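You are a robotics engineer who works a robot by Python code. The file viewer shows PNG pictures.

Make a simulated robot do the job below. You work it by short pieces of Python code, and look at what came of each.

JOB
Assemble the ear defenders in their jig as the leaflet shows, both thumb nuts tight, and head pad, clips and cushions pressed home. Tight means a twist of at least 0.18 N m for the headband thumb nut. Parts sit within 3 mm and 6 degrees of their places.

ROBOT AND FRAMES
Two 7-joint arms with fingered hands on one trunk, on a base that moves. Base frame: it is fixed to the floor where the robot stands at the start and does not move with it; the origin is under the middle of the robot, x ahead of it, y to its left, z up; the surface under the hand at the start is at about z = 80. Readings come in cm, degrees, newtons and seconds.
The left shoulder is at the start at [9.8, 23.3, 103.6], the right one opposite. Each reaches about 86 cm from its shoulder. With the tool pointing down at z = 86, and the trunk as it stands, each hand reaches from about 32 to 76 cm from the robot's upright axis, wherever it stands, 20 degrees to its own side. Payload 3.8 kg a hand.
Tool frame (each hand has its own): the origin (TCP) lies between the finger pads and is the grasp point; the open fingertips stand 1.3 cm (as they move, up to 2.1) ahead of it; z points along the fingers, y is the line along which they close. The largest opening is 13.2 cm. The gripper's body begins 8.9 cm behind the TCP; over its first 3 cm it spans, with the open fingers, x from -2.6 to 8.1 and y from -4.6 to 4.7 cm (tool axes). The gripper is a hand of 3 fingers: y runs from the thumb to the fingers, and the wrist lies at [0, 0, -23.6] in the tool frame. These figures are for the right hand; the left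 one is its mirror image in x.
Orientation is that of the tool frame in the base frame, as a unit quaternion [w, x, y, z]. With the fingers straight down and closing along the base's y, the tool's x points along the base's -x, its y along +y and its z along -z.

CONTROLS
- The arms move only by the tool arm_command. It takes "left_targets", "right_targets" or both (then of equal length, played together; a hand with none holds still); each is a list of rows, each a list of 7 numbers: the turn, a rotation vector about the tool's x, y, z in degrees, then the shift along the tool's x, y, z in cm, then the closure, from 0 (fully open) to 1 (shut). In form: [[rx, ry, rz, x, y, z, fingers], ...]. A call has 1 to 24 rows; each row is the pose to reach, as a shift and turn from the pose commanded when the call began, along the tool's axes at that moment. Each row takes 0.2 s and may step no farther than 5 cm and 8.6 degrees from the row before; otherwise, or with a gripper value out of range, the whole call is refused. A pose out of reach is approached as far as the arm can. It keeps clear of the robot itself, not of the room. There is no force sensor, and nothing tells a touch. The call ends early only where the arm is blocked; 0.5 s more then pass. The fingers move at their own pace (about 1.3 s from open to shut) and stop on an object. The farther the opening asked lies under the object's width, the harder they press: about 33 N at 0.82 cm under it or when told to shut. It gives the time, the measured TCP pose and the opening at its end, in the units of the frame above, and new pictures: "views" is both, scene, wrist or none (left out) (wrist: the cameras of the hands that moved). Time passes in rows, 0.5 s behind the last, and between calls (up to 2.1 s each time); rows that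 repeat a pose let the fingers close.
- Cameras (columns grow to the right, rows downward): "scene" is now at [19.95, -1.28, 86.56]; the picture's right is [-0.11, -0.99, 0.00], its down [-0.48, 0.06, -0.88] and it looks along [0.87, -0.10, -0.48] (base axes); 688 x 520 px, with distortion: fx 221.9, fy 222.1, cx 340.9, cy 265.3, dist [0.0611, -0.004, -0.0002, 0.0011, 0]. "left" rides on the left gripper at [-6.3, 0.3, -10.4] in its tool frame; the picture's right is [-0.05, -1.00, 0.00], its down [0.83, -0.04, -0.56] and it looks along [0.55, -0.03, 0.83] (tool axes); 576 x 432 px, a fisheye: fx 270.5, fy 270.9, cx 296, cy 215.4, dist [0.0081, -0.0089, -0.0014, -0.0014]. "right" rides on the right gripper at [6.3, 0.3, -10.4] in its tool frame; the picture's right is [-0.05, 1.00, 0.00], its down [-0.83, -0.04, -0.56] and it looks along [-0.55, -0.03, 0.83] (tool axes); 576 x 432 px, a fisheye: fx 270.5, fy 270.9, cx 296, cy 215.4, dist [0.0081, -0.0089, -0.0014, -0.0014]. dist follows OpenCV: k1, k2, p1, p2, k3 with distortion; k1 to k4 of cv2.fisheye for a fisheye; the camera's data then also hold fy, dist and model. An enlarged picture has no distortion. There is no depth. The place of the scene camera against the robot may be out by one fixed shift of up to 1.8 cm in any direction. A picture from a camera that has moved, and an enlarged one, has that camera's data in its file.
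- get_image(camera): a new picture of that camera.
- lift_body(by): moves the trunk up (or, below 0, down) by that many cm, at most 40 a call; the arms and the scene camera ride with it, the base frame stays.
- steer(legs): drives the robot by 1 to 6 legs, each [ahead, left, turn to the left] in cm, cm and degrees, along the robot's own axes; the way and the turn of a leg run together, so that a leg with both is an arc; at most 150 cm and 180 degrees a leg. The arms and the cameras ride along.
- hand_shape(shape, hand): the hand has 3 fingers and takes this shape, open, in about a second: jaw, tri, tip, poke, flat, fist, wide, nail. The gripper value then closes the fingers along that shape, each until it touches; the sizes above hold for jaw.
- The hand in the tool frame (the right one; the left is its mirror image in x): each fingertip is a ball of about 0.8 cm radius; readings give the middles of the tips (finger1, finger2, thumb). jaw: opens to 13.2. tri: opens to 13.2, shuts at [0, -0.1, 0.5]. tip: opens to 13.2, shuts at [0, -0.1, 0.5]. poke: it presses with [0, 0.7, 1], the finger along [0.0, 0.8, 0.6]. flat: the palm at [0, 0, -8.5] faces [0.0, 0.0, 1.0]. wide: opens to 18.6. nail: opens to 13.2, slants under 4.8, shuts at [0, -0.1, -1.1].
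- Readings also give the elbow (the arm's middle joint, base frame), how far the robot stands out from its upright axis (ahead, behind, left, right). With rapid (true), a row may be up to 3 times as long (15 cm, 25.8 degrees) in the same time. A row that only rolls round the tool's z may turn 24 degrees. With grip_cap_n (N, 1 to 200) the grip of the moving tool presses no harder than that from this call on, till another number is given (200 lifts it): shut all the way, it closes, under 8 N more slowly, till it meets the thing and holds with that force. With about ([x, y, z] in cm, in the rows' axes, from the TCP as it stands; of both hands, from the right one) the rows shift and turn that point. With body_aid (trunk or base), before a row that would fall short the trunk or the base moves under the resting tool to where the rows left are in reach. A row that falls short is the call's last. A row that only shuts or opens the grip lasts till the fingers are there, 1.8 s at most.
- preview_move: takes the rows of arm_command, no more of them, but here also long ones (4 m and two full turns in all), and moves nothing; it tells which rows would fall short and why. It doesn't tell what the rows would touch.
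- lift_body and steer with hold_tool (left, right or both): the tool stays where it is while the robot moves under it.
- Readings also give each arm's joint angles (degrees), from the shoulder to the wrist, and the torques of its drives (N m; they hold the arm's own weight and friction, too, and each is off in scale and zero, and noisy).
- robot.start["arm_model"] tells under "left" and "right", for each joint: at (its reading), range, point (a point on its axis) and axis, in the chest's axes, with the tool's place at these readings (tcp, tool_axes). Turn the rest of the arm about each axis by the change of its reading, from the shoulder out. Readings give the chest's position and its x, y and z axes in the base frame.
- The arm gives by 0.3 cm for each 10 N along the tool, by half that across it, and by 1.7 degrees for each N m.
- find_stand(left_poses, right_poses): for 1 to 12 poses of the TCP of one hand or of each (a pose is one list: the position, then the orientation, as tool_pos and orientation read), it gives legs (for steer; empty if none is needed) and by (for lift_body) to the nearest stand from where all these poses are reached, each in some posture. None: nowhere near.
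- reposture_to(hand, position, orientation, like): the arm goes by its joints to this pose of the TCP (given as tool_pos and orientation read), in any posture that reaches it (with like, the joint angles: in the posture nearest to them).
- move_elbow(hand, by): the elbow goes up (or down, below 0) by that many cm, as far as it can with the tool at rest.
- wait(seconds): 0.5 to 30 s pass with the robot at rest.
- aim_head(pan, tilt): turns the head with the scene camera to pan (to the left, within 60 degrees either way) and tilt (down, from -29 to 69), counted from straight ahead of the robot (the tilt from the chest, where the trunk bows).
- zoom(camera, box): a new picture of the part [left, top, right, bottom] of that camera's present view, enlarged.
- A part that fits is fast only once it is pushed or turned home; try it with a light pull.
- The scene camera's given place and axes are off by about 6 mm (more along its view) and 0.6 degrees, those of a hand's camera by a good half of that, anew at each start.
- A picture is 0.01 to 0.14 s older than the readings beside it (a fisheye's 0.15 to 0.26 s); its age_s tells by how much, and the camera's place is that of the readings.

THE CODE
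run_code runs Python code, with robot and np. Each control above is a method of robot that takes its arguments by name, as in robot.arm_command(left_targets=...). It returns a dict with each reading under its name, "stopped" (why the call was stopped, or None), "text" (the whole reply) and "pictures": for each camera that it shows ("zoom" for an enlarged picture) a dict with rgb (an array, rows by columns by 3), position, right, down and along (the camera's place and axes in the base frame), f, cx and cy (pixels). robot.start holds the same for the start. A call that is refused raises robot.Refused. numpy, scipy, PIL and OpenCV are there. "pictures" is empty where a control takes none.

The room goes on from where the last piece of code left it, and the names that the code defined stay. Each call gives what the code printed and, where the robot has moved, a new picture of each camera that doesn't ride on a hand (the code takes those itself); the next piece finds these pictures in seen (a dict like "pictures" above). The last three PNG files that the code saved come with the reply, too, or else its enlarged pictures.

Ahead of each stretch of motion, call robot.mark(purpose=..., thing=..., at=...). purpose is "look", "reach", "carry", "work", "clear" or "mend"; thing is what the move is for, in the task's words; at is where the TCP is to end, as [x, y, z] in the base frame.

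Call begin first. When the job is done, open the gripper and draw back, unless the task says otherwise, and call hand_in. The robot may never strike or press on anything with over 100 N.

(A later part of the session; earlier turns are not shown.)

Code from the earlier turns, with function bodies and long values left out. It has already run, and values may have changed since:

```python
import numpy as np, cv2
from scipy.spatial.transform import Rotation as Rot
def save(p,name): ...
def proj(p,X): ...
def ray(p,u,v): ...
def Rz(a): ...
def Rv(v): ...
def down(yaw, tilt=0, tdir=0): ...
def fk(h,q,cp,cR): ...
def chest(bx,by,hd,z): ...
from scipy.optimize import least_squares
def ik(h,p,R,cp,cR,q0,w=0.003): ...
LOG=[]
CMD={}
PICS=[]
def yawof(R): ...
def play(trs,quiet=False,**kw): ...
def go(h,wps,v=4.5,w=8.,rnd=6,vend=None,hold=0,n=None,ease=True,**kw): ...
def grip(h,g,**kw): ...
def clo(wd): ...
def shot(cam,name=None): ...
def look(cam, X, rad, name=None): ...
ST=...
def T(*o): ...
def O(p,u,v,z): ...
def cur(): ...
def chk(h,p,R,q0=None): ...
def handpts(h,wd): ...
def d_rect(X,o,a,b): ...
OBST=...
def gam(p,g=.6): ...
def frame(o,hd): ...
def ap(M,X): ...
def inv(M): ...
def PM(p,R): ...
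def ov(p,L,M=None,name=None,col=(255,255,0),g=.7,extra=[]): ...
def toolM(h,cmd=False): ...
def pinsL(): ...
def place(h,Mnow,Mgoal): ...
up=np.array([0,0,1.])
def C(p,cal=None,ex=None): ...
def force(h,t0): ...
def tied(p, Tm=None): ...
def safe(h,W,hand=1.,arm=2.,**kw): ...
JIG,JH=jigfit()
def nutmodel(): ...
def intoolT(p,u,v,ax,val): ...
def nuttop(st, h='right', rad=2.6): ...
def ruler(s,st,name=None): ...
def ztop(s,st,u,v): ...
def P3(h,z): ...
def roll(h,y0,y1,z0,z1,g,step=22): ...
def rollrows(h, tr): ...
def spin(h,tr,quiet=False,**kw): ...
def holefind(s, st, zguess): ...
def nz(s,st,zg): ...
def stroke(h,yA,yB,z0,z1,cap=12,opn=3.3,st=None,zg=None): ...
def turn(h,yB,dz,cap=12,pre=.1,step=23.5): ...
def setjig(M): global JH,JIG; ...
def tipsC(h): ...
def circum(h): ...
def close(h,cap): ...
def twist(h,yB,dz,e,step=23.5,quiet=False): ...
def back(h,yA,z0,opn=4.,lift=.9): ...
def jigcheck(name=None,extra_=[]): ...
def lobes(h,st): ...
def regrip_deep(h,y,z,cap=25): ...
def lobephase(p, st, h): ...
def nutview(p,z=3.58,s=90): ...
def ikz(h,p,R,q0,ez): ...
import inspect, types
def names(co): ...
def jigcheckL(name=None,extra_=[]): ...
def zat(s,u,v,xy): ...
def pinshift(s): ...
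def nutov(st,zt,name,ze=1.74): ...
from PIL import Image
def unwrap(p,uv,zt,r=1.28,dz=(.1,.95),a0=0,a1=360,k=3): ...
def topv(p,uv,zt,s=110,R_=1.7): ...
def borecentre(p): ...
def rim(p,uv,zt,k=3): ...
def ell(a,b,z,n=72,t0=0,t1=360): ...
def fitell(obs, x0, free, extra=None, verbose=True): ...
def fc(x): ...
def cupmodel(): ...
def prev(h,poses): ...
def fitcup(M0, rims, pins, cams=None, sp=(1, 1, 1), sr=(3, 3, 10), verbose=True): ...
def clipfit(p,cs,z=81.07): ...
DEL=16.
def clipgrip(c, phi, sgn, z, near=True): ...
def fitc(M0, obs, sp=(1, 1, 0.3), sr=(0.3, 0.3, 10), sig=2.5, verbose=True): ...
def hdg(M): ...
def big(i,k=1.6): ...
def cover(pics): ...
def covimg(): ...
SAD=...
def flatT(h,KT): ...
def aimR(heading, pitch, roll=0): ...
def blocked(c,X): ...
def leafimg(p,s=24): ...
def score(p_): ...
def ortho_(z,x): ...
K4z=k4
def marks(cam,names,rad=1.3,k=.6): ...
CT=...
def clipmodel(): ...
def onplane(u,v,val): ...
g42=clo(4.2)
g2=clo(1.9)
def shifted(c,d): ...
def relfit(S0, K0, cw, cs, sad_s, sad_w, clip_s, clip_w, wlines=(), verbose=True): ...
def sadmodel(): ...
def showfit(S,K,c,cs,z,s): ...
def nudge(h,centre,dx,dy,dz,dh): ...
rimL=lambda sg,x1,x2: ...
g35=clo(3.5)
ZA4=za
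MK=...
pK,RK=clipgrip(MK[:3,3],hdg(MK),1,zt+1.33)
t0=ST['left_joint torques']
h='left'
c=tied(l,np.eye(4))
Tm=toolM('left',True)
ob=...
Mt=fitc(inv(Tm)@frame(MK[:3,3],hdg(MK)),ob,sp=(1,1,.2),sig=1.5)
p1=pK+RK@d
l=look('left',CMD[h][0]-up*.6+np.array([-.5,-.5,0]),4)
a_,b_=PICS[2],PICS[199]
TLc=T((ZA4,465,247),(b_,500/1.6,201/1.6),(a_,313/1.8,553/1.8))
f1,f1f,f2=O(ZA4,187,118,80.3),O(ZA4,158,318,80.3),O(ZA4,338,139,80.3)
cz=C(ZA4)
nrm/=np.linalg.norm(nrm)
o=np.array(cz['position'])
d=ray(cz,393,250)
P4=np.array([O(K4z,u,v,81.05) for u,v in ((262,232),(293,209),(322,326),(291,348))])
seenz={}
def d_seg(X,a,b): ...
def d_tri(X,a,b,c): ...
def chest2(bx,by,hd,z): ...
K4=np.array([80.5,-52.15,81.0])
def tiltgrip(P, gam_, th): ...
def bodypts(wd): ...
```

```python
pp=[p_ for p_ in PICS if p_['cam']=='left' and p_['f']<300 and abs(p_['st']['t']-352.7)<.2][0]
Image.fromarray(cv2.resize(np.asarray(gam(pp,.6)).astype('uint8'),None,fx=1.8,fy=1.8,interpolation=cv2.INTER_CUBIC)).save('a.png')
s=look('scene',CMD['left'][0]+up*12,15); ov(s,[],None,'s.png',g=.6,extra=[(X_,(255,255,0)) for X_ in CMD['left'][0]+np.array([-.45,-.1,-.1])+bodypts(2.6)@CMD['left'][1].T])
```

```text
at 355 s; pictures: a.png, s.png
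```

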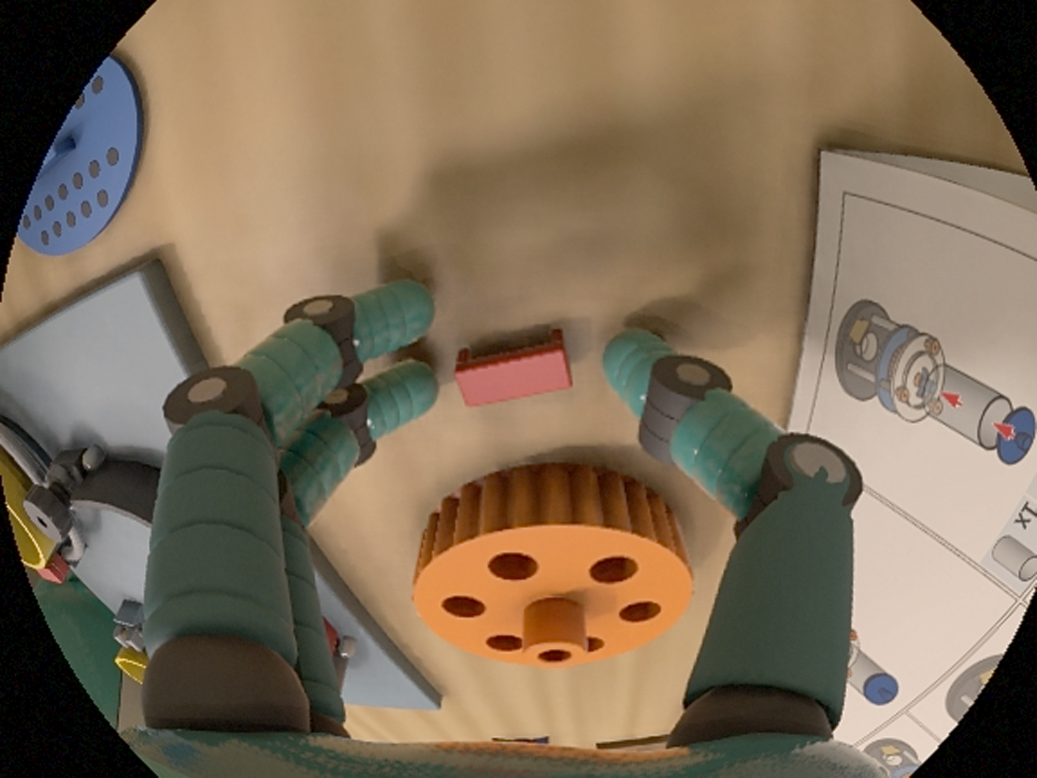

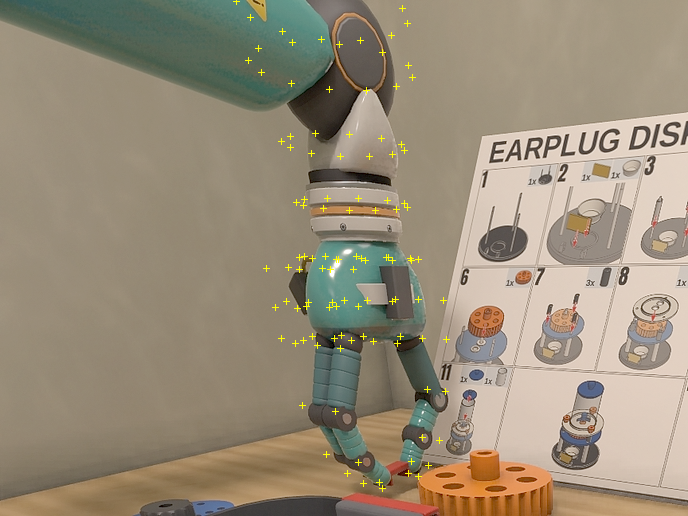

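```python
print('finger PIP',intoolT(pp,208/1.8,390/1.8,0,-2.25).round(2),'outer',intoolT(pp,165/1.8,405/1.8,0,-2.25).round(2),'DIP',intoolT(pp,320/1.8,307/1.8,0,-2.1).round(2))
print('thumb PIP',intoolT(pp,820/1.8,461/1.8,0,-1.1).round(2),'outer',intoolT(pp,862/1.8,480/1.8,0,-1.1).round(2),'DIP',intoolT(pp,693/1.8,374/1.8,0,-.95).round(2))
p4,R4=tiltgrip(K4,-95,56)
OB2=['Rleaf','strut1','back','tube','spacers','rods','Lleaf']
def armpts(pts): return np.array([pts[1]+(pts[3]-pts[1])*t for t in(0,.25,.5,.75,1)]+[pts[3]+(pts[5]-pts[3])*t for t in(.15,.3,.45,.6,.75,.9,1)]),np.array([7,6.5,6,6,6,5.5,5.2,5,4.6,4.4,4.2,4.])
def armgap(pts):
    X,rad=armpts(pts); return {k:round(float((OBST[k](X)-rad).min()),1) for k in OB2}
res=[]
for hd in(-35,-45,-55,-65):
  for by in(-8,-13,-18,-23,-28):
    for cz_ in(104,111):
      bx=26.5+.13*by-18.6; cp,cR=chest2(bx,by,hd,cz_)
      for seed in([100,60,-75,40,-60,50,20],[90,60,-50,40,-60,50,20],[70,60,-20,40,-60,50,20]):
        q,e_,pts=ik('left',p4,R4,cp,cR,np.array(seed,float))
        if e_<.1:
            gp_=armgap(pts); res.append((min(gp_.values()),hd,by,cz_,round(bx,1),q.round(0),pts[3].round(0),round(float(np.linalg.norm(pts[5]-pts[1])),1),{k:v for k,v in gp_.items() if v<5}))
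res.sort(key=lambda t:-t[0])
for r_ in res[:25]: print(r_)
```

```text
finger PIP [-2.25  4.79 -4.83] outer [-2.25  5.41 -5.29] DIP [-2.1   4.1  -1.54]
thumb PIP [-1.1  -5.38 -4.61] outer [-1.1  -6.09 -5.14] DIP [-0.95 -3.73 -1.69]
(2.2, -65, -8, 104, 6.9, array([ 96.,  87., -92.,  60.,  -6.,  36., 172.]), array([ 64., -11., 105.]), 56.8, {'Rleaf': 2.2, 'back': 4.0, 'tube': 3.2})
(2.1, -65, -13, 104, 6.2, array([ 82.,  93., -77.,  66., -10.,  37., 172.]), array([ 64., -11., 105.]), 55.3, {'Rleaf': 2.1, 'back': 4.0, 'tube': 3.1, 'rods': 3.4})
(1.8, -55, -13, 104, 6.2, array([103.,  77., -96.,  56.,  -7.,  39., 172.]), array([ 63., -12., 105.]), 57.6, {'Rleaf': 1.8, 'back': 4.0, 'tube': 2.7})
(1.8, -55, -13, 104, 6.2, array([103.,  77., -96.,  56.,  -7.,  39., 172.]), array([ 63., -12., 105.]), 57.6, {'Rleaf': 1.8, 'back': 4.0, 'tube': 2.7})
(1.7, -55, -8, 104, 6.9, array([ 108.,   68., -103.,   46.,   -2.,   40.,  172.]), array([ 63., -12., 104.]), 59.3, {'Rleaf': 1.7, 'back': 4.0, 'tube': 2.3})
(1.7, -55, -8, 104, 6.9, array([ 108.,   68., -103.,   46.,   -2.,   40.,  172.]), array([ 63., -12., 104.]), 59.3, {'Rleaf': 1.7, 'back': 4.0, 'tube': 2.3})
(1.7, -65, -18, 104, 5.6, array([ 57.,  97., -50.,  69., -13.,  39., 172.]), array([ 63., -12., 105.]), 54.4, {'Rleaf': 1.7, 'back': 4.0, 'tube': 2.7, 'rods': 1.8})
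(1.6, -55, -18, 104, 5.6, array([ 95.,  84., -87.,  62., -12.,  40., 172.]), array([ 63., -12., 105.]), 56.2, {'Rleaf': 1.6, 'back': 4.0, 'tube': 2.6, 'rods': 3.8})
(1.6, -55, -18, 104, 5.6, array([ 95.,  84., -87.,  62., -12.,  40., 172.]), array([ 63., -12., 105.]), 56.2, {'Rleaf': 1.6, 'back': 4.0, 'tube': 2.6, 'rods': 3.8})
(1.4, -65, -13, 111, 6.2, array([ 64.,  77., -59.,  50., -22.,  41., 172.]), array([ 62., -13., 105.]), 58.7, {'Rleaf': 1.4, 'back': 4.0, 'tube': 2.6})
(1.3, -65, -8, 104, 6.9, array([ 112.,   85., -119.,   59., -164.,  -36.,  -21.]), array([ 64., -13., 108.]), 56.8, {'Rleaf': 1.3, 'back': 4.0, 'tube': 4.5})
(1.3, -65, -8, 111, 6.9, array([ 74.,  70., -69.,  40., -20.,  42., 172.]), array([ 62., -13., 105.]), 60.2, {'Rleaf': 1.3, 'back': 4.0, 'tube': 2.4})
(1.2, -55, -23, 104, 4.9, array([ 82.,  90., -72.,  66., -16.,  42., 172.]), array([ 62., -13., 104.]), 55.2, {'Rleaf': 1.2, 'back': 4.0, 'tube': 2.2, 'rods': 2.5})
(1.1, -55, -23, 104, 4.9, array([ 86.,  90., -78.,  66., -12.,  42., 170.]), array([ 62., -13., 105.]), 55.2, {'Rleaf': 1.1, 'back': 4.0, 'tube': 2.5, 'rods': 2.7})
(1.0, -45, -18, 104, 5.6, array([106.,  66., -96.,  48., -10.,  44., 172.]), array([ 61., -13., 104.]), 59.0, {'Rleaf': 1.0, 'back': 4.0, 'tube': 1.8})
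(1.0, -45, -18, 104, 5.6, array([106.,  66., -96.,  48., -10.,  44., 172.]), array([ 61., -13., 104.]), 59.0, {'Rleaf': 1.0, 'back': 4.0, 'tube': 1.8})
(1.0, -45, -18, 104, 5.6, array([106.,  66., -96.,  48., -10.,  44., 172.]), array([ 61., -13., 104.]), 59.0, {'Rleaf': 1.0, 'back': 4.0, 'tube': 1.8})
(1.0, -65, -18, 111, 5.6, array([ 55.,  82., -53.,  56., -18.,  41., 168.]), array([ 62., -13., 106.]), 57.5, {'Rleaf': 1.0, 'back': 4.0, 'tube': 3.1})
(0.9, -45, -13, 104, 6.2, array([ 109.,   56., -102.,   37.,   -5.,   46.,  172.]), array([ 60., -14., 103.]), 60.6, {'Rleaf': 0.9, 'back': 4.0, 'tube': 1.3})
(0.9, -45, -13, 104, 6.2, array([ 109.,   56., -102.,   37.,   -5.,   46.,  172.]), array([ 60., -14., 103.]), 60.6, {'Rleaf': 0.9, 'back': 4.0, 'tube': 1.3})
(0.9, -45, -23, 104, 4.9, array([101.,  73., -89.,  55., -15.,  45., 172.]), array([ 61., -13., 104.]), 57.7, {'Rleaf': 0.9, 'back': 4.0, 'tube': 1.7, 'rods': 3.1})
(0.9, -45, -23, 104, 4.9, array([101.,  73., -89.,  55., -15.,  45., 172.]), array([ 61., -13., 104.]), 57.7, {'Rleaf': 0.9, 'back': 4.0, 'tube': 1.7, 'rods': 3.1})
(0.9, -65, -8, 104, 6.9, array([ 116.,   83., -126.,   59., -158.,  -37.,  -24.]), array([ 64., -14., 109.]), 56.8, {'Rleaf': 0.9, 'back': 4.0, 'tube': 4.8})
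(0.8, -45, -13, 104, 6.2, array([ 109.,   56., -102.,   37.,   -5.,   46.,  172.]), array([ 60., -14., 103.]), 60.6, {'Rleaf': 0.8, 'back': 4.0, 'tube': 1.3})
(0.8, -65, -13, 104, 6.2, array([ 112.,   92., -119.,   66., -164.,  -37.,  -24.]), array([ 63., -14., 109.]), 55.3, {'Rleaf': 0.8, 'back': 4.0, 'tube': 4.9, 'rods': 4.0})
at 355 s; pictures: none, as the robot has not moved
```

```python
z=look('left',ap(toolM('left'),[.6,0,.8]),2.3); save(gam(z,.7),'z.png')
s=look('scene',ap(toolM('left'),[.6,0,.8]),3); save(gam(s,.7),'s.png')
KT=Mt.copy(); KT[:3,3]=[.6,.04,1.34]
pP,RP=place('left',flatT('left',KT),frame(SAD['Ri'][:3,3]+np.array([.35,.05,2.1]),JH)); print(pP,yawof(RP))
for tl in (0,3,5):
    R=Rv(Rz(JH)@np.array([0,tl,0]))@RP; print(tl); chk('left',pP,R,[86,106,-73,142,-88,72,50]); chk('left',pP-up*2,R,[86,106,-73,142,-88,72,50])
```

```text
[38.14011771 34.39676097 86.37848908] 66.81451767053741
0
ik [ 53.  78. -25. 144. -93. 100.  56.] err 0.07 elb [ 30.  63. 105.] sh-wr 24.9
ik [ 56.  82. -34. 144. -96.  93.  56.] err 0.05 elb [ 30.  63. 107.] sh-wr 24.9
3
ik [ 91.  92. -72. 143. -87.  79.  55.] err 0.00 elb [ 31.  62. 116.] sh-wr 25.2
ik [ 89.  91. -74. 143. -91.  77.  55.] err 0.00 elb [ 31.  62. 115.] sh-wr 25.4
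5
ik [ 91.  91. -72. 142. -85.  80.  54.] err 0.00 elb [ 31.  62. 116.] sh-wr 26.1
ik [ 89.  90. -74. 141. -89.  78.  54.] err 0.00 elb [ 32.  62. 115.] sh-wr 26.3
at 355 s; pictures: z.png, s.png
```

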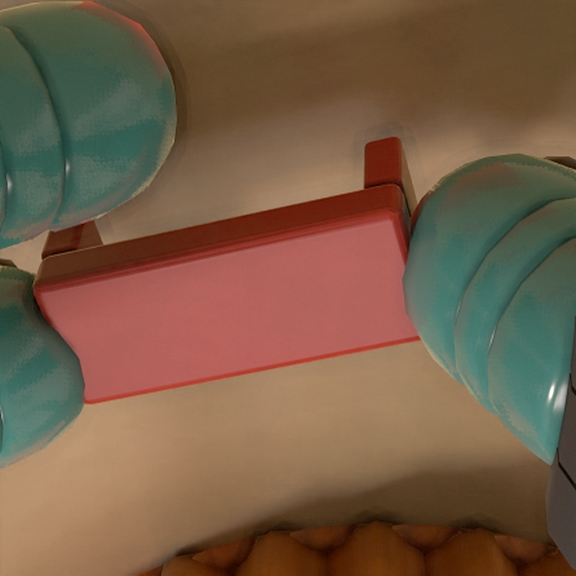

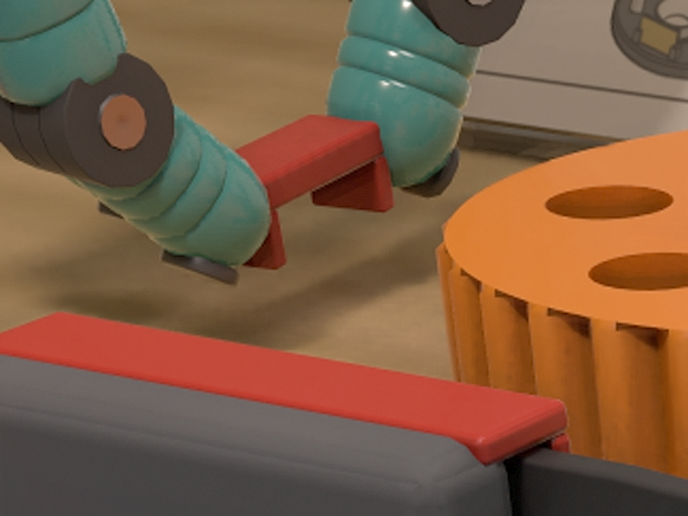

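```python
cw=tied(z); cs=C(s); K0=toolM('left',True)@KT
def f_(x):
    K=K0@PM(x[:3],Rv(x[3:6])); c2=shifted(cs,x[6:9]); o=[]
    for k,uv in dict(nl=(35,287),nr=(86,406),fl=(406,211),flb=(400,136),flbi=(365,141)).items(): o.append((proj(cw,ap(K,np.array(CT[k])))-uv)/3)
    for k,uv in dict(fr=(381,124),fl=(316,113),frb=(393,210),flbi=(313,203),nrbi=(286,266)).items(): o.append((proj(c2,ap(K,np.array(CT[k])))-uv)/3)
    return np.r_[np.concatenate(o),x/np.array([.5,.5,.3,10,10,10,.5,.5,.5])]
r_=least_squares(f_,np.zeros(9)); print(r_.x.round(2),np.sqrt(np.diag(np.linalg.inv(r_.jac.T@r_.jac))).round(2),(r_.fun[:20]*3).round())
KT3=KT@PM(r_.x[:3],Rv(r_.x[3:6]))
```

```text
[-0.09  0.16  0.09  2.92 -1.89  0.92  0.22 -0.05  0.08] [0.02 0.04 0.07 0.98 0.69 0.48 0.36 0.25 0.14] [-1. -0.  1. -0. -3. -1. -1.  0.  4.  2.  6.  6. -4.  4.  2. -3. -2. -4.
 -1. -3.]
at 355 s; pictures: none, as the robot has not moved
```

```python
h='left'; goal=frame(SAD['Ri'][:3,3]+np.array([.33,.08,2.05]),JH)@PM(np.zeros(3),Rv(np.array([1.5,2.1,0])))
Tn=goal@inv(KT3); pP,RP=Tn[:3,3],Tn[:3,:3]; print(pP,yawof(RP),RP[:,2])
pl,Rl=CMD[h]
W=[(pl+np.array([-.8,.3,5]),Rl,g2),(np.array([53,39,89]),RP,g2),(pP+np.array([3,.8,2.]),RP,g2),(pP,RP,g2)]
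tr=safe(h,W,v=4.0); prev(h,tr+[(pP-up*2,RP,g2)])
go(h,W,v=4.0,hold=2); print(ST['left_fingertips'])
s=look('scene',SAD['Ri'][:3,3]+up*1.8,3.); save(gam(s,.7),'s.png')
z=look('left',SAD['Ri'][:3,3]+up*1.2,3); save(gam(z,.6),'z.png')
lf=shot('left'); ov(lf,[],None,'lf.png',extra=[(l_,(255,0,0)) for l_ in pinsL()])
```

```text
[38.28107719 34.27431361 86.20368899] 65.98153805181951 [-0.07191837 -0.01931654 -0.99722345]
11 rows; clear {'wheel': (2.1, 0, [1.1, -2.6, 0.5])}
arm {} ikerr 0.00 q end [ 90.  93. -72. 142. -86.  77.  52.] q6/7 range [77.  8.] [86. 52.] elb [ 30.  62. 116.]
every row is in reach
left fingertips at the last pose, as now bent (base frame): [[37.3, 35.9, 84.0], [35.8, 34.0, 83.9], [39.9, 33.5, 83.9]]
left [38.18 34.23 86.42] yaw 66.0 z [-0.073 -0.019 -0.997] w 2.52 | off [-0.1  -0.04  0.22] [ 0.01  0.09 -0.  ]
   q [88.3, 91.7, -70.5, 141.7, -86.4, 77.7, 51.9] tq [6.52, 4.97, 6.63, -0.01, 0.03, 0.03, -0.13] elb [30.27, 62.23, 116.27]
   t 357.8 base [4.88, 12.04, -4.7] chest [7.51, 11.63, 111.46] out [82.2, 28.0, 59.2, 35.9] stopped None
[[-1.23, 1.53, 0.29], [1.2, 2.09, 0.54], [0.06, -1.93, 0.27]]
at 358 s; pictures: scene, s.png, z.png, lf.png
```

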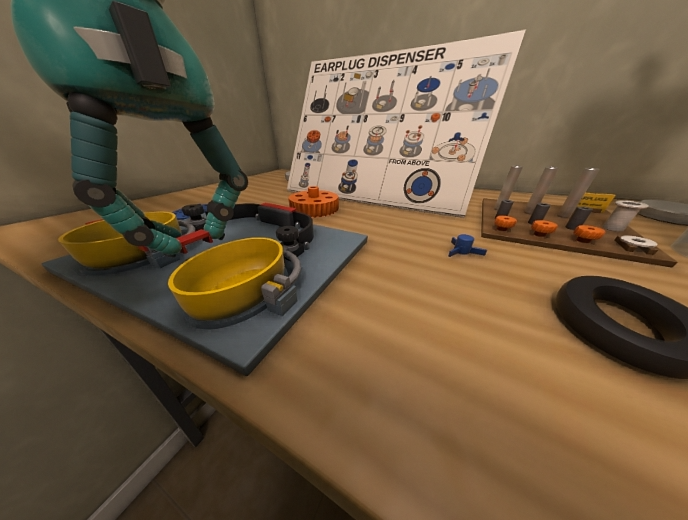

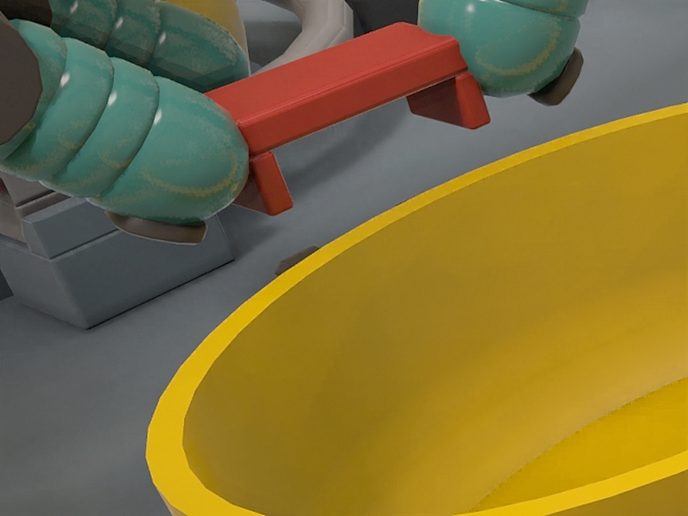

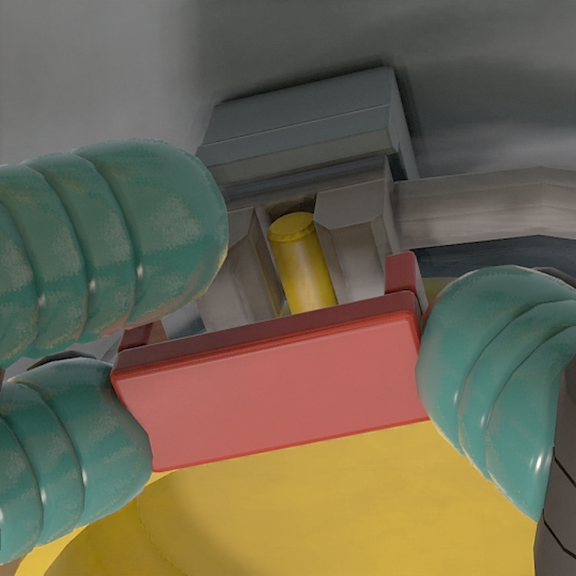

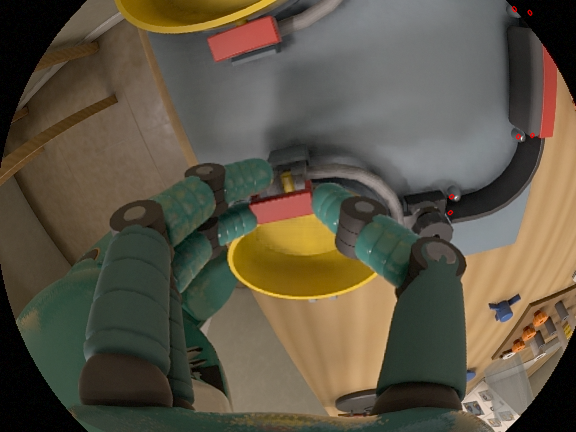

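```python
cw,cs=C(z),C(s)
S,K,c=relfit(SAD['Ri'],SAD['Ri']@PM(up*1.9,np.eye(3)),cw,cs,[],
  [([.335,.56,-.15],(317,193)),([1.16,.56,-.15],(386,180)),([-.335,.56,-.15],(255,206)),([.52,.56,.72],(331,231)),([.99,.56,.72],(372,222))],
  [('nr',(243,127)),('fr',(461,40)),('fl',(401,21)),('nrb',(271,217)),('nrbi',(294,206)),('frb',(491,121)),('frbi',(472,130)),('flbi',(410,113))],
  [('nl',(111,372)),('nr',(155,474)),('fl',(417,315)),('flb',(414,250)),('flbi',(386,256))])
showfit(S,K,c,cs,z,s)
```

```text
saddle [-0.06  0.01  0.   -0.06] cam [-0.29  0.3  -0.15] rms 2.5 | clip in the saddle frame [0.07 0.13 1.94] [0.1 1.6 0.6]
at 358 s; pictures: fit.png
```

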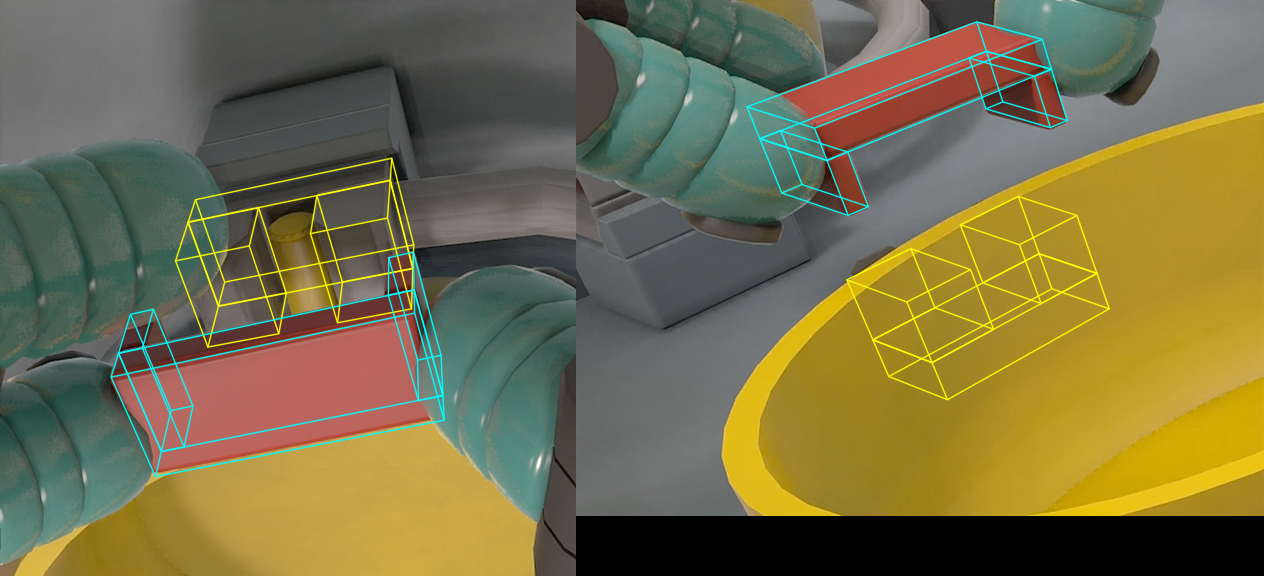

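```python
h='left'; p1,R1=nudge(h,ap(toolM(h,True),[.6,0,0]),-.05,-.08,-1.05,-.5); t0=ST['left_joint torques']
go(h,[(p1,R1,g2)],v=.6,hold=2); force(h,t0)
s=look('scene',SAD['Ri'][:3,3]+up*1.5,3.); save(gam(s,.7),'s.png')
z=look('left',SAD['Ri'][:3,3]+up*1.,2.6); save(gam(z,.6),'z.png')
```

```text
left [38.19 34.23 85.22] yaw 65.6 z [-0.075 -0.02  -0.997] w 2.44 | off [-0.04  0.03  0.07] [-0.06  0.18  0.09]
   q [86.8, 90.9, -71.3, 141.4, -88.5, 76.9, 51.8] tq [7.03, 5.02, 6.12, 0.38, -0.03, 0.04, -0.11] elb [30.53, 62.25, 115.83]
   t 358.8 base [4.88, 12.04, -4.7] chest [7.51, 11.63, 111.46] out [82.2, 28.0, 59.2, 35.9] stopped None
   push on the world ~ [ 0.  0. -1.] N; dtq [ 0.51  0.05 -0.51  0.39 -0.06  0.01  0.02]
at 359 s; pictures: scene, s.png, z.png
```

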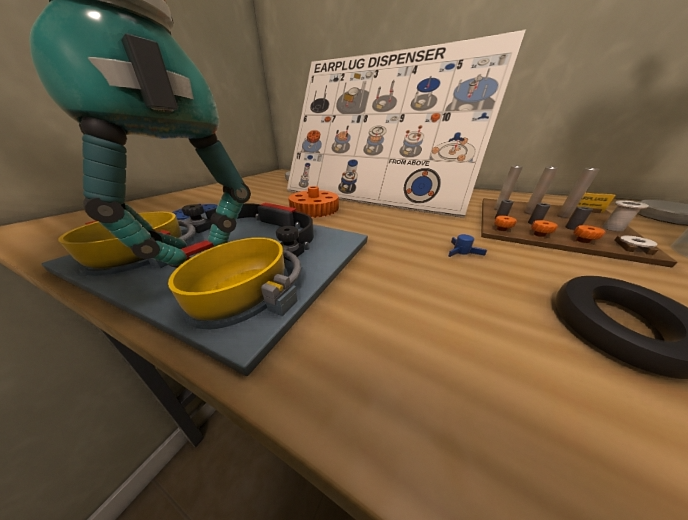

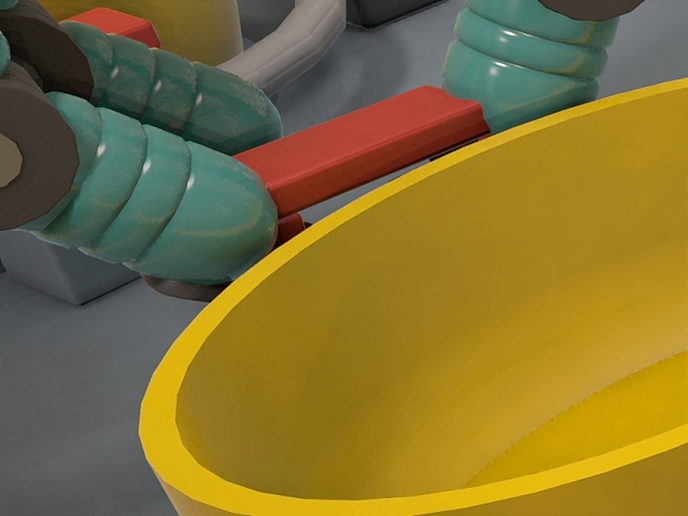

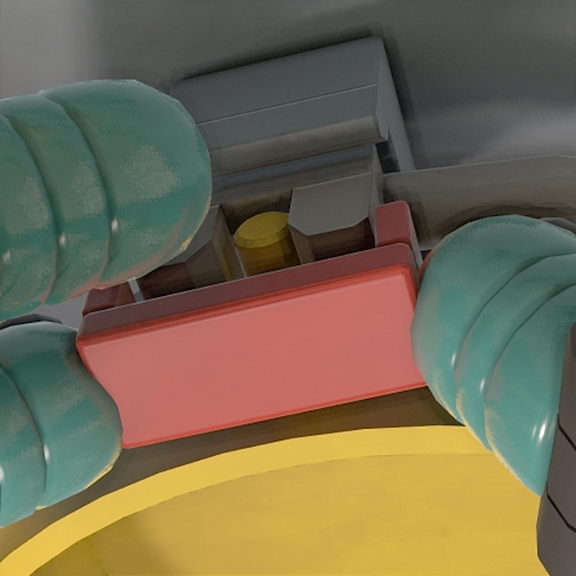

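```python
h='left'; p1,R1=nudge(h,ap(toolM(h,True),[.6,0,0]),.02,-.09,-.05,0); t0=ST['left_joint torques']
p2=p1-up*.6
play({h:[(p1,R1,g2),(p1-up*.22,R1,g2),(p1-up*.44,R1,g2),(p2,R1,g2),(p2,R1,g2)]}); F=force(h,t0)
z=look('left',SAD['Ri'][:3,3]+up*1.,2.6); save(gam(z,.6),'z0.png')
assert abs(F[2])<5
robot.mark(purpose='work',thing='clip',at=(p2+up*1.).tolist())
p3=p2+Rz(JH)@np.array([.1,.4,1.55])
play({h:[(p2,R1,g35),(p2+up*.8,R1,g35),(p2+up*1.55,R1,g35),(p2+up*1.55,R1,g35)]},grip_cap_n=25,quiet=True)
z=look('left',SAD['Ri'][:3,3]+up*1.,2.6); save(gam(z,.6),'z.png'); zPre=z
```

```text
left [38.17 34.2  84.77] yaw 65.6 z [-0.076 -0.018 -0.997] w 2.45 | off [-0.07  0.09  0.27] [0.03 0.24 0.08]
   q [86.1, 90.1, -71.6, 141.2, -89.8, 76.6, 52.3] tq [6.27, 4.91, 5.51, 0.17, -0.12, -0.3, -0.1] elb [30.91, 61.83, 115.22]
   t 359.9 base [4.88, 12.04, -4.7] chest [7.48, 11.64, 111.47] out [82.2, 28.0, 59.1, 35.9] stopped None
   push on the world ~ [ 0. -1. -4.] N; dtq [-0.76 -0.11 -0.61 -0.21 -0.09 -0.34  0.01]
at 362 s; pictures: scene, z0.png, z.png
```

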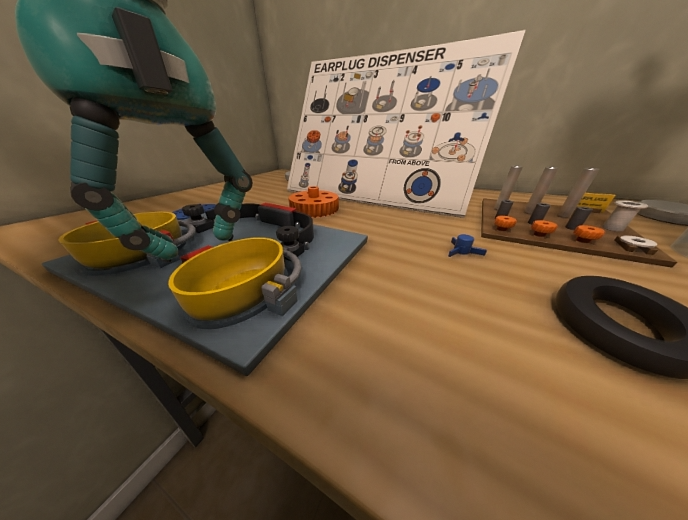

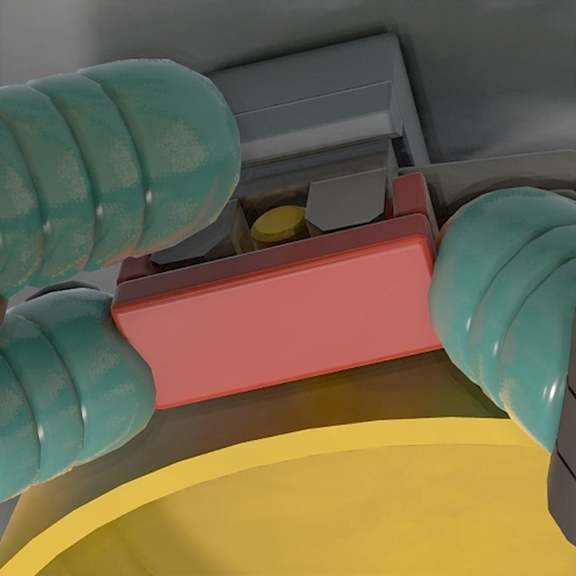

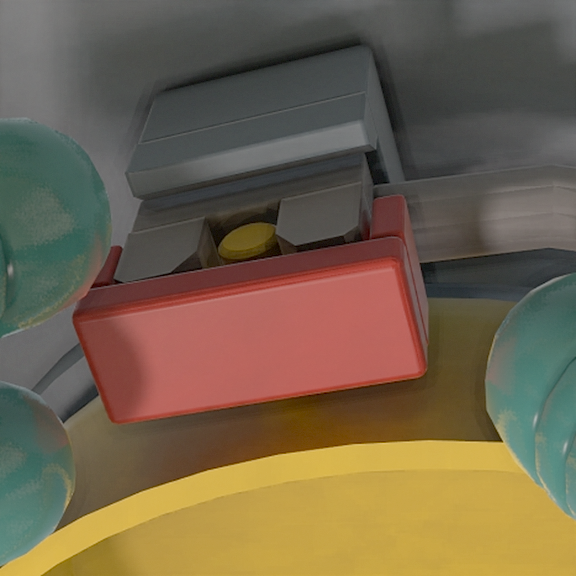

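```python
h='left'; p3=p2+Rz(JH)@np.array([-.05,.58,1.55]); t0=ST['left_joint torques']
play({h:[(p3,R1,.995),(p3,R1,.995)]+[(p3-up*d_,R1,.995) for d_ in (.3,.6,.9,1.2,1.5,1.5)]}); F=force(h,t0); print(ST['left_fingertips'])
s=look('scene',SAD['Ri'][:3,3]+up*1.5,3.); save(gam(s,.7),'s.png')
z=look('left',SAD['Ri'][:3,3]+up*1.,2.6); save(gam(z,.6),'z.png')
```

```text
left [38.68 34.5  85.53] yaw 65.4 z [-0.065 -0.025 -0.998] w 0.83 | off [ 0.43 -0.19  0.98] [-0.36 -0.42 -0.06]
   q [86.4, 91.4, -72.1, 140.6, -89.1, 75.8, 50.3] tq [-0.54, 3.02, -1.71, 1.43, 0.86, 0.73, -0.18] elb [30.65, 62.4, 116.21]
   t 363.6 base [4.88, 12.04, -4.7] chest [7.32, 11.56, 111.81] out [82.2, 28.0, 59.4, 36.0] stopped None
   push on the world ~ [ -6.   1. -26.] N; dtq [-7.6  -2.42 -7.69  1.65  0.84  0.67 -0.01]
[[-1.18, 0.18, 0.34], [1.28, 2.22, 0.51], [0.0, -0.74, 0.33]]
at 364 s; pictures: scene, s.png, z.png
```

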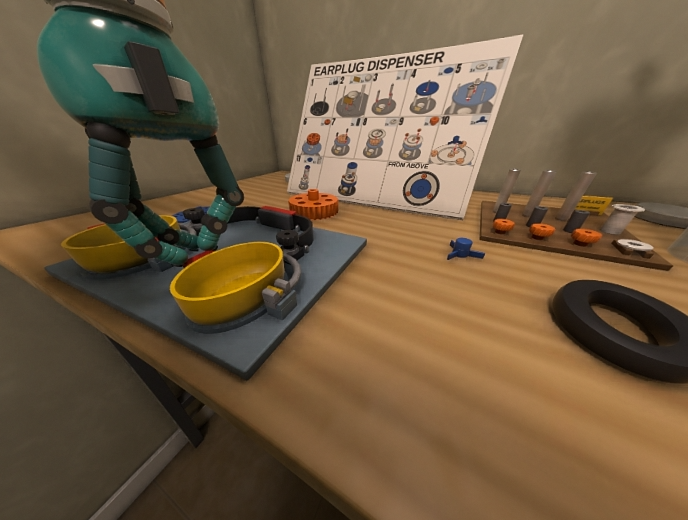

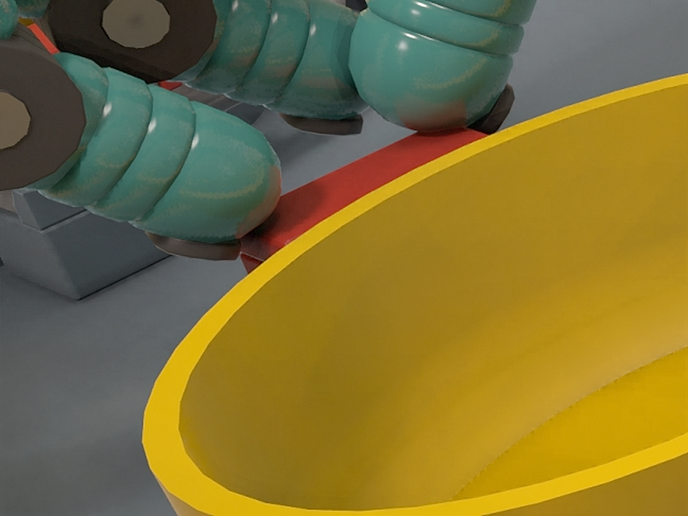

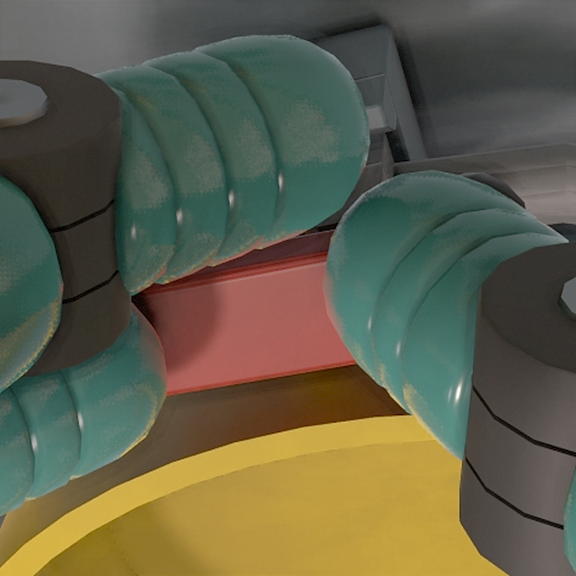

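```python
h='left'
play({h:[(p3-up*.6,R1,clo(3)),(p3,R1,clo(3))]},quiet=True); grip(h,1.,quiet=True); print(ST['left_fingertips']); t0=ST['left_joint torques']
assert np.array(ST['left_fingertips'])[:2,1].max()<1.1
play({h:[(p3-up*d_,R1,1.) for d_ in (.35,.7,1.,1.3,1.6,1.6)]}); F=force(h,t0); print(ST['left_fingertips'])
s=look('scene',SAD['Ri'][:3,3]+up*1.5,3.); save(gam(s,.7),'s.png')
z=look('left',SAD['Ri'][:3,3]+up*1.,2.6); save(gam(z,.6),'z.png')
```

```text
[[-1.24, 0.23, 0.46], [1.25, 0.11, 0.33], [-0.02, -0.18, 0.19]]
left [38.21 34.59 85.58] yaw 65.4 z [-0.069 -0.023 -0.997] w 0.01 | off [-0.04 -0.1   1.13] [-0.23 -0.2  -0.06]
   q [85.9, 91.6, -71.6, 141.1, -89.0, 76.0, 50.5] tq [1.0, 2.2, -0.02, -0.61, -0.52, -0.94, -0.15] elb [30.02, 62.38, 116.34]
   t 367.5 base [4.88, 12.04, -4.7] chest [7.2, 11.7, 111.96] out [82.1, 28.0, 59.4, 36.0] stopped None
   push on the world ~ [  1.  -4. -30.] N; dtq [-5.68 -2.78 -6.22 -0.34 -0.47 -0.92  0.  ]
[[-1.23, 0.13, 0.31], [1.21, 0.02, 0.28], [0.08, -0.11, 0.06]]
at 368 s; pictures: scene, s.png, z.png
```

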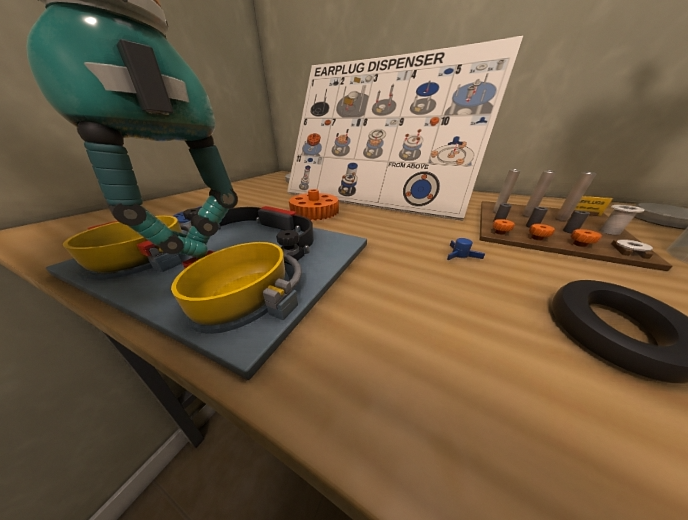

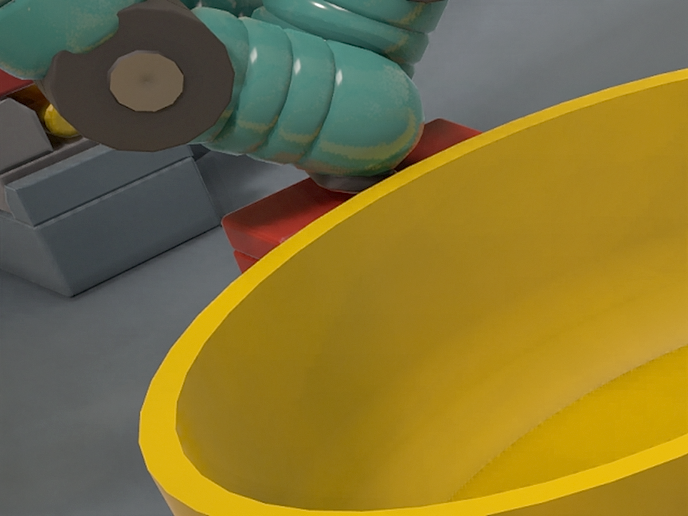

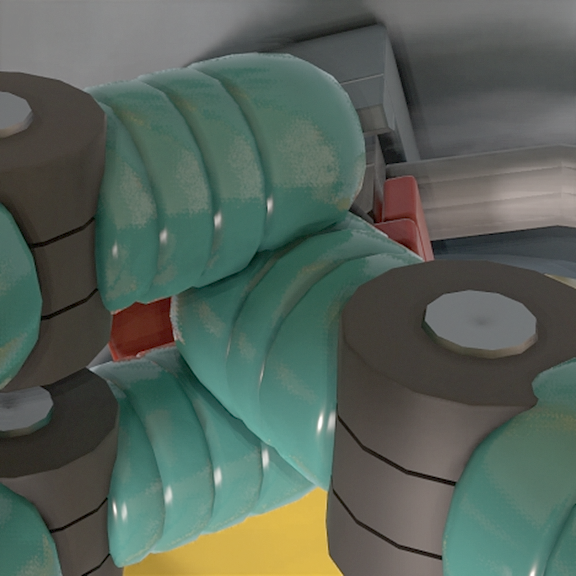

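```python
LIM={h_:np.array(robot.start['arm_model'][h_]['range'],float) for h_ in('left','right')}
print([np.shape(v) for v in fk('left',np.array(ST['left_joint angles']),*cur())])
def ike(h,p,R,cp,cR,q0,ez,lim=True):
    def f(q):
        P,Rq,pts=fk(h,q,cp,cR); return np.r_[P-p,np.degrees(Rot.from_matrix(R.T@Rq).as_rotvec())*.3,(pts[3][2]-ez)*.1]
    L=LIM[h] if lim else LIM[h]+np.array([-40,40]); r_=least_squares(f,np.clip(q0,L[:,0]+.1,L[:,1]-.1),bounds=(L[:,0],L[:,1])); return r_.x,np.linalg.norm(r_.fun[:6]),fk(h,r_.x,cp,cR)[2]
for hd,by,cz_ in((-55,-13,105),(-65,-10,105),(-75,-8,105),(-65,-10,109)):
  bx=26.5+.13*by-18.6; cp,cR=chest2(bx,by,hd,cz_); print('stand',hd,by,cz_)
  for th in(50,56,62):
    p4,R4=tiltgrip(K4,-95,th)
    for ez in(105,108,111,114):
        q,e_,pts=ike('left',p4,R4,cp,cR,np.array([100,85,-100,58,-15,37,165.]),ez,lim=False)
        print('  th',th,'ez',ez,q.round(0),'flipped j5 %.0f'%(q[4]-180 if q[4]>0 else q[4]+180),'elb',pts[3].round(0),{k:v for k,v in armgap(pts).items() if v<4},'e %.1f'%e_)
```

```text
[(3,), (3, 3), (7, 3)]
stand -55 -13 105
  th 50 ez 105 [100.  74. -89.  52. -24.  42. 184.] flipped j5 156 elb [ 63. -13. 105.] {'Rleaf': 0.3, 'tube': 3.6} e 0.0
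  th 50 ez 108 [ 113.   72. -116.   52.    1.   40.  172.] flipped j5 -179 elb [ 62. -15. 108.] {'Rleaf': -0.6} e 0.0
  th 50 ez 111 [ 125.   64. -150.   52.   37.   44.  155.] flipped j5 -143 elb [ 61. -18. 111.] {'Rleaf': -2.4} e 0.0
  th 50 ez 114 [ 129.   55. -173.   52.   64.   52.  146.] flipped j5 -116 elb [ 59. -22. 112.] {'Rleaf': -3.9} e 0.0
  th 56 ez 105 [100.  75. -95.  54.  -7.  39. 171.] flipped j5 173 elb [ 63. -12. 105.] {'Rleaf': 1.6, 'tube': 2.7} e 0.0
  th 56 ez 108 [ 113.   72. -123.   53.   20.   40.  157.] flipped j5 -160 elb [ 62. -14. 108.] {'Rleaf': 0.5} e 0.0
  th 56 ez 111 [ 126.   59. -168.   53.   67.   52.  139.] flipped j5 -113 elb [ 60. -21. 111.] {'Rleaf': -2.4} e 0.0
  th 56 ez 114 [ 127.   57. -172.   53.   72.   54.  138.] flipped j5 -108 elb [ 59. -22. 111.] {'Rleaf': -2.8} e 0.1
  th 62 ez 105 [ 101.   75. -103.   54.   13.   39.  155.] flipped j5 -167 elb [ 63. -12. 105.] {'Rleaf': 2.6, 'tube': 1.8} e 0.0
  th 62 ez 108 [ 115.   70. -133.   53.   42.   44.  142.] flipped j5 -138 elb [ 62. -15. 108.] {'Rleaf': 1.2, 'tube': 3.3} e 0.0
  th 62 ez 111 [ 124.   58. -171.   53.   79.   58.  132.] flipped j5 -101 elb [ 60. -21. 110.] {'Rleaf': -1.4} e 0.0
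  th 62 ez 114 [ 125.   58. -171.   54.   79.   58.  131.] flipped j5 -101 elb [ 60. -21. 110.] {'Rleaf': -1.5} e 0.1
stand -65 -10 105
  th 50 ez 105 [ 86.  86. -74.  59. -29.  40. 188.] flipped j5 151 elb [ 64. -12. 105.] {'Rleaf': 0.9, 'tube': 3.8} e 0.0
  th 50 ez 108 [ 103.   87. -103.   59.   -8.   37.  176.] flipped j5 172 elb [ 64. -13. 108.] {'Rleaf': 0.1} e 0.0
  th 50 ez 111 [ 120.   82. -135.   59.   19.   38.  161.] flipped j5 -161 elb [ 63. -16. 111.] {'Rleaf': -1.2} e 0.0
  th 50 ez 114 [ 132.   66. -178.   58.   66.   51.  141.] flipped j5 -114 elb [ 60. -23. 114.] {'Rleaf': -4.1} e 0.0
  th 56 ez 105 [ 85.  87. -79.  61. -12.  36. 174.] flipped j5 168 elb [ 64. -11. 105.] {'Rleaf': 2.3, 'tube': 2.9} e 0.0
  th 56 ez 108 [ 104.   87. -110.   60.   11.   36.  160.] flipped j5 -169 elb [ 64. -13. 108.] {'Rleaf': 1.3} e 0.0
  th 56 ez 111 [ 122.   81. -144.   60.   41.   41.  145.] flipped j5 -139 elb [ 63. -16. 111.] {'Rleaf': -0.4} e 0.0
  th 56 ez 114 [ 129.   67. -177.   59.   74.   54.  133.] flipped j5 -106 elb [ 60. -22. 113.] {'Rleaf': -3.0} e 0.0
  th 62 ez 105 [ 86.  88. -86.  61.   8.  36. 157.] flipped j5 -172 elb [ 64. -11. 105.] {'Rleaf': 3.3, 'tube': 2.1} e 0.0
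  th 62 ez 108 [ 106.   86. -119.   61.   33.   39.  143.] flipped j5 -147 elb [ 64. -13. 108.] {'Rleaf': 2.1, 'tube': 3.5} e 0.0
  th 62 ez 111 [ 123.   76. -159.   60.   66.   50.  130.] flipped j5 -114 elb [ 62. -19. 111.] {'Rleaf': -0.3} e 0.0
  th 62 ez 114 [ 126.   68. -175.   60.   81.   58.  127.] flipped j5 -99 elb [ 61. -22. 112.] {'Rleaf': -1.7} e 0.0
stand -75 -8 105
  th 50 ez 105 [ 51.  95. -41.  63. -30.  39. 189.] flipped j5 150 elb [ 64. -11. 105.] {'Rleaf': 1.1, 'tube': 3.8} e 0.0
  th 50 ez 108 [ 76.  99. -77.  64. -11.  36. 178.] flipped j5 169 elb [ 64. -13. 108.] {'Rleaf': 0.3} e 0.0
  th 50 ez 111 [ 114.   97. -127.   64.   12.   37.  163.] flipped j5 -168 elb [ 63. -15. 111.] {'Rleaf': -0.9} e 0.0
  th 50 ez 114 [ 134.   86. -169.   63.   47.   43.  144.] flipped j5 -133 elb [ 62. -20. 114.] {'Rleaf': -3.1} e 0.0
  th 56 ez 105 [ 47.  96. -43.  64. -13.  36. 175.] flipped j5 167 elb [ 64. -11. 105.] {'Rleaf': 2.4, 'tube': 3.0} e 0.0
  th 56 ez 108 [ 77. 100. -83.  65.   8.  35. 161.] flipped j5 -172 elb [ 64. -13. 108.] {'Rleaf': 1.5} e 0.0
  th 56 ez 111 [ 116.   96. -136.   64.   32.   39.  146.] flipped j5 -148 elb [ 63. -16. 111.] {'Rleaf': 0.0} e 0.0
  th 56 ez 114 [ 132.   79. -183.   63.   75.   55.  130.] flipped j5 -105 elb [ 61. -24. 114.] {'Rleaf': -3.4} e 0.0
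  th 62 ez 105 [ 48.  97. -49.  65.   7.  35. 158.] flipped j5 -173 elb [ 64. -10. 105.] {'Rleaf': 3.4, 'tube': 2.2} e 0.0
  th 62 ez 108 [ 82.  99. -95.  65.  29.  38. 144.] flipped j5 -151 elb [ 64. -13. 108.] {'Rleaf': 2.3, 'tube': 3.6} e 0.0
  th 62 ez 111 [ 119.   93. -148.   64.   54.   46.  131.] flipped j5 -126 elb [ 63. -17. 111.] {'Rleaf': 0.5} e 0.0
  th 62 ez 114 [ 128.   80. -180.   64.   81.   59.  124.] flipped j5 -99 elb [ 61. -23. 112.] {'Rleaf': -2.1} e 0.0
stand -65 -10 109
  th 50 ez 105 [ 75.  77. -64.  50. -35.  42. 186.] flipped j5 145 elb [ 63. -12. 105.] {'Rleaf': 0.4, 'tube': 3.6} e 0.0
  th 50 ez 108 [ 88.  79. -91.  51. -11.  39. 175.] flipped j5 169 elb [ 63. -14. 108.] {'Rleaf': -0.3} e 0.0
  th 50 ez 111 [ 104.   76. -124.   50.   20.   40.  160.] flipped j5 -160 elb [ 62. -17. 111.] {'Rleaf': -1.5} e 0.0
  th 50 ez 114 [ 116.   63. -169.   50.   66.   51.  142.] flipped j5 -114 elb [ 60. -22. 113.] {'Rleaf': -4.0} e 0.0
  th 56 ez 105 [ 75.  78. -70.  51. -17.  39. 173.] flipped j5 163 elb [ 63. -12. 105.] {'Rleaf': 1.8, 'tube': 2.8} e 0.0
  th 56 ez 108 [ 89.  79. -98.  51.   9.  38. 159.] flipped j5 -171 elb [ 63. -14. 108.] {'Rleaf': 0.9} e 0.0
  th 56 ez 111 [ 105.   74. -136.   51.   43.   43.  144.] flipped j5 -137 elb [ 62. -17. 111.] {'Rleaf': -0.8} e 0.0
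  th 56 ez 114 [ 114.   64. -167.   51.   74.   53.  135.] flipped j5 -106 elb [ 60. -22. 112.] {'Rleaf': -2.8} e 0.0
  th 62 ez 105 [ 76.  79. -78.  51.   4.  38. 157.] flipped j5 -176 elb [ 63. -12. 105.] {'Rleaf': 2.8, 'tube': 1.9} e 0.0
  th 62 ez 108 [  91.   78. -110.   51.   32.   41.  143.] flipped j5 -148 elb [ 63. -14. 108.] {'Rleaf': 1.6, 'tube': 3.4} e 0.0
  th 62 ez 111 [ 110.   65. -165.   50.   80.   57.  129.] flipped j5 -100 elb [ 61. -21. 111.] {'Rleaf': -1.4} e 0.0
  th 62 ez 114 [ 110.   65. -165.   50.   80.   57.  129.] flipped j5 -100 elb [ 60. -21. 111.] {'Rleaf': -1.5} e 0.1
at 368 s; pictures: none, as the robot has not moved
```

```python
pl,Rl=CMD['left']; pr,Rr=CMD['right']; g3=clo(3)
WL=[(pl+up*3,Rl,1.),(np.array([44,37,97]),down(85),g3),(np.array([48,40,106]),down(120),g3)]
WR=[(np.array([70,-15,106]),Rv(np.degrees(Rot.from_matrix(down(-140)@Rr.T).as_rotvec())*.5)@Rr,clo(6)),(np.array([43,-13,105]),down(-112),g42)]
trR=safe('right',WR); n_=len(trR); trL=safe('left',WL,n=n_); print(n_); prev('right',trR); prev('left',trL)
robot.mark(purpose='clear',thing='clip',at=[48,40,106])
play({'left':trL,'right':trR})
s=look('scene',ap(JIG,[-7.6,0,2]),11); save(gam(s,.7),'s.png')
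```

```text
12 rows; clear {'Rleaf': (3.5, 0, [-2.1, 6.4, 0.5])}
arm {} ikerr 0.00 q end [  99.   74.  -43.  118.  109. -110.   89.] q6/7 range [-112.   89.] [-88.  97.] elb [ 30. -37. 117.]
12 rows; clear {}
arm {} ikerr 0.00 q end [108.  95. -61. 115. -67. 102.  84.] q6/7 range [77. 51.] [102.  84.] elb [ 29.  62. 122.]
12
every row is in reach
right fingertips at the last pose, as now bent (base frame): [[48.9, -14.1, 104.4], [48.0, -16.3, 104.4], [37.4, -10.8, 104.6]]
every row is in reach
left fingertips at the last pose, as now bent (base frame): [[47.2, 41.0, 105.8], [48.4, 38.9, 105.8], [48.0, 40.1, 106.0]]
left [ 47.86  39.99 106.01] yaw 120.1 z [ 0.001 -0.003 -1.   ] w 2.9 | off [-0.14 -0.01  0.01] [-0.16 -0.04  0.1 ]
   q [108.9, 95.3, -62.1, 115.2, -66.9, 102.0, 84.1] tq [8.18, 2.65, 6.99, -2.09, -0.03, 0.09, -0.18] elb [28.62, 61.62, 122.4]
right [ 43.06 -12.86 104.99] yaw -112.0 z [ 0.005  0.003 -1.   ] w 4.14 | off [ 0.06  0.14 -0.01] [ 0.19 -0.29 -0.02]
   q [109.9, 79.5, -58.8, 118.9, 112.3, -101.6, 85.7] tq [14.29, 0.81, 7.42, -2.71, 0.13, 0.03, 0.11] elb [27.92, -37.53, 121.36]
   t 370.5 base [4.88, 12.04, -4.7] chest [7.31, 11.62, 112.03] out [47.2, 28.0, 59.0, 53.9] stopped None
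at 370 s; pictures: scene, s.png
```

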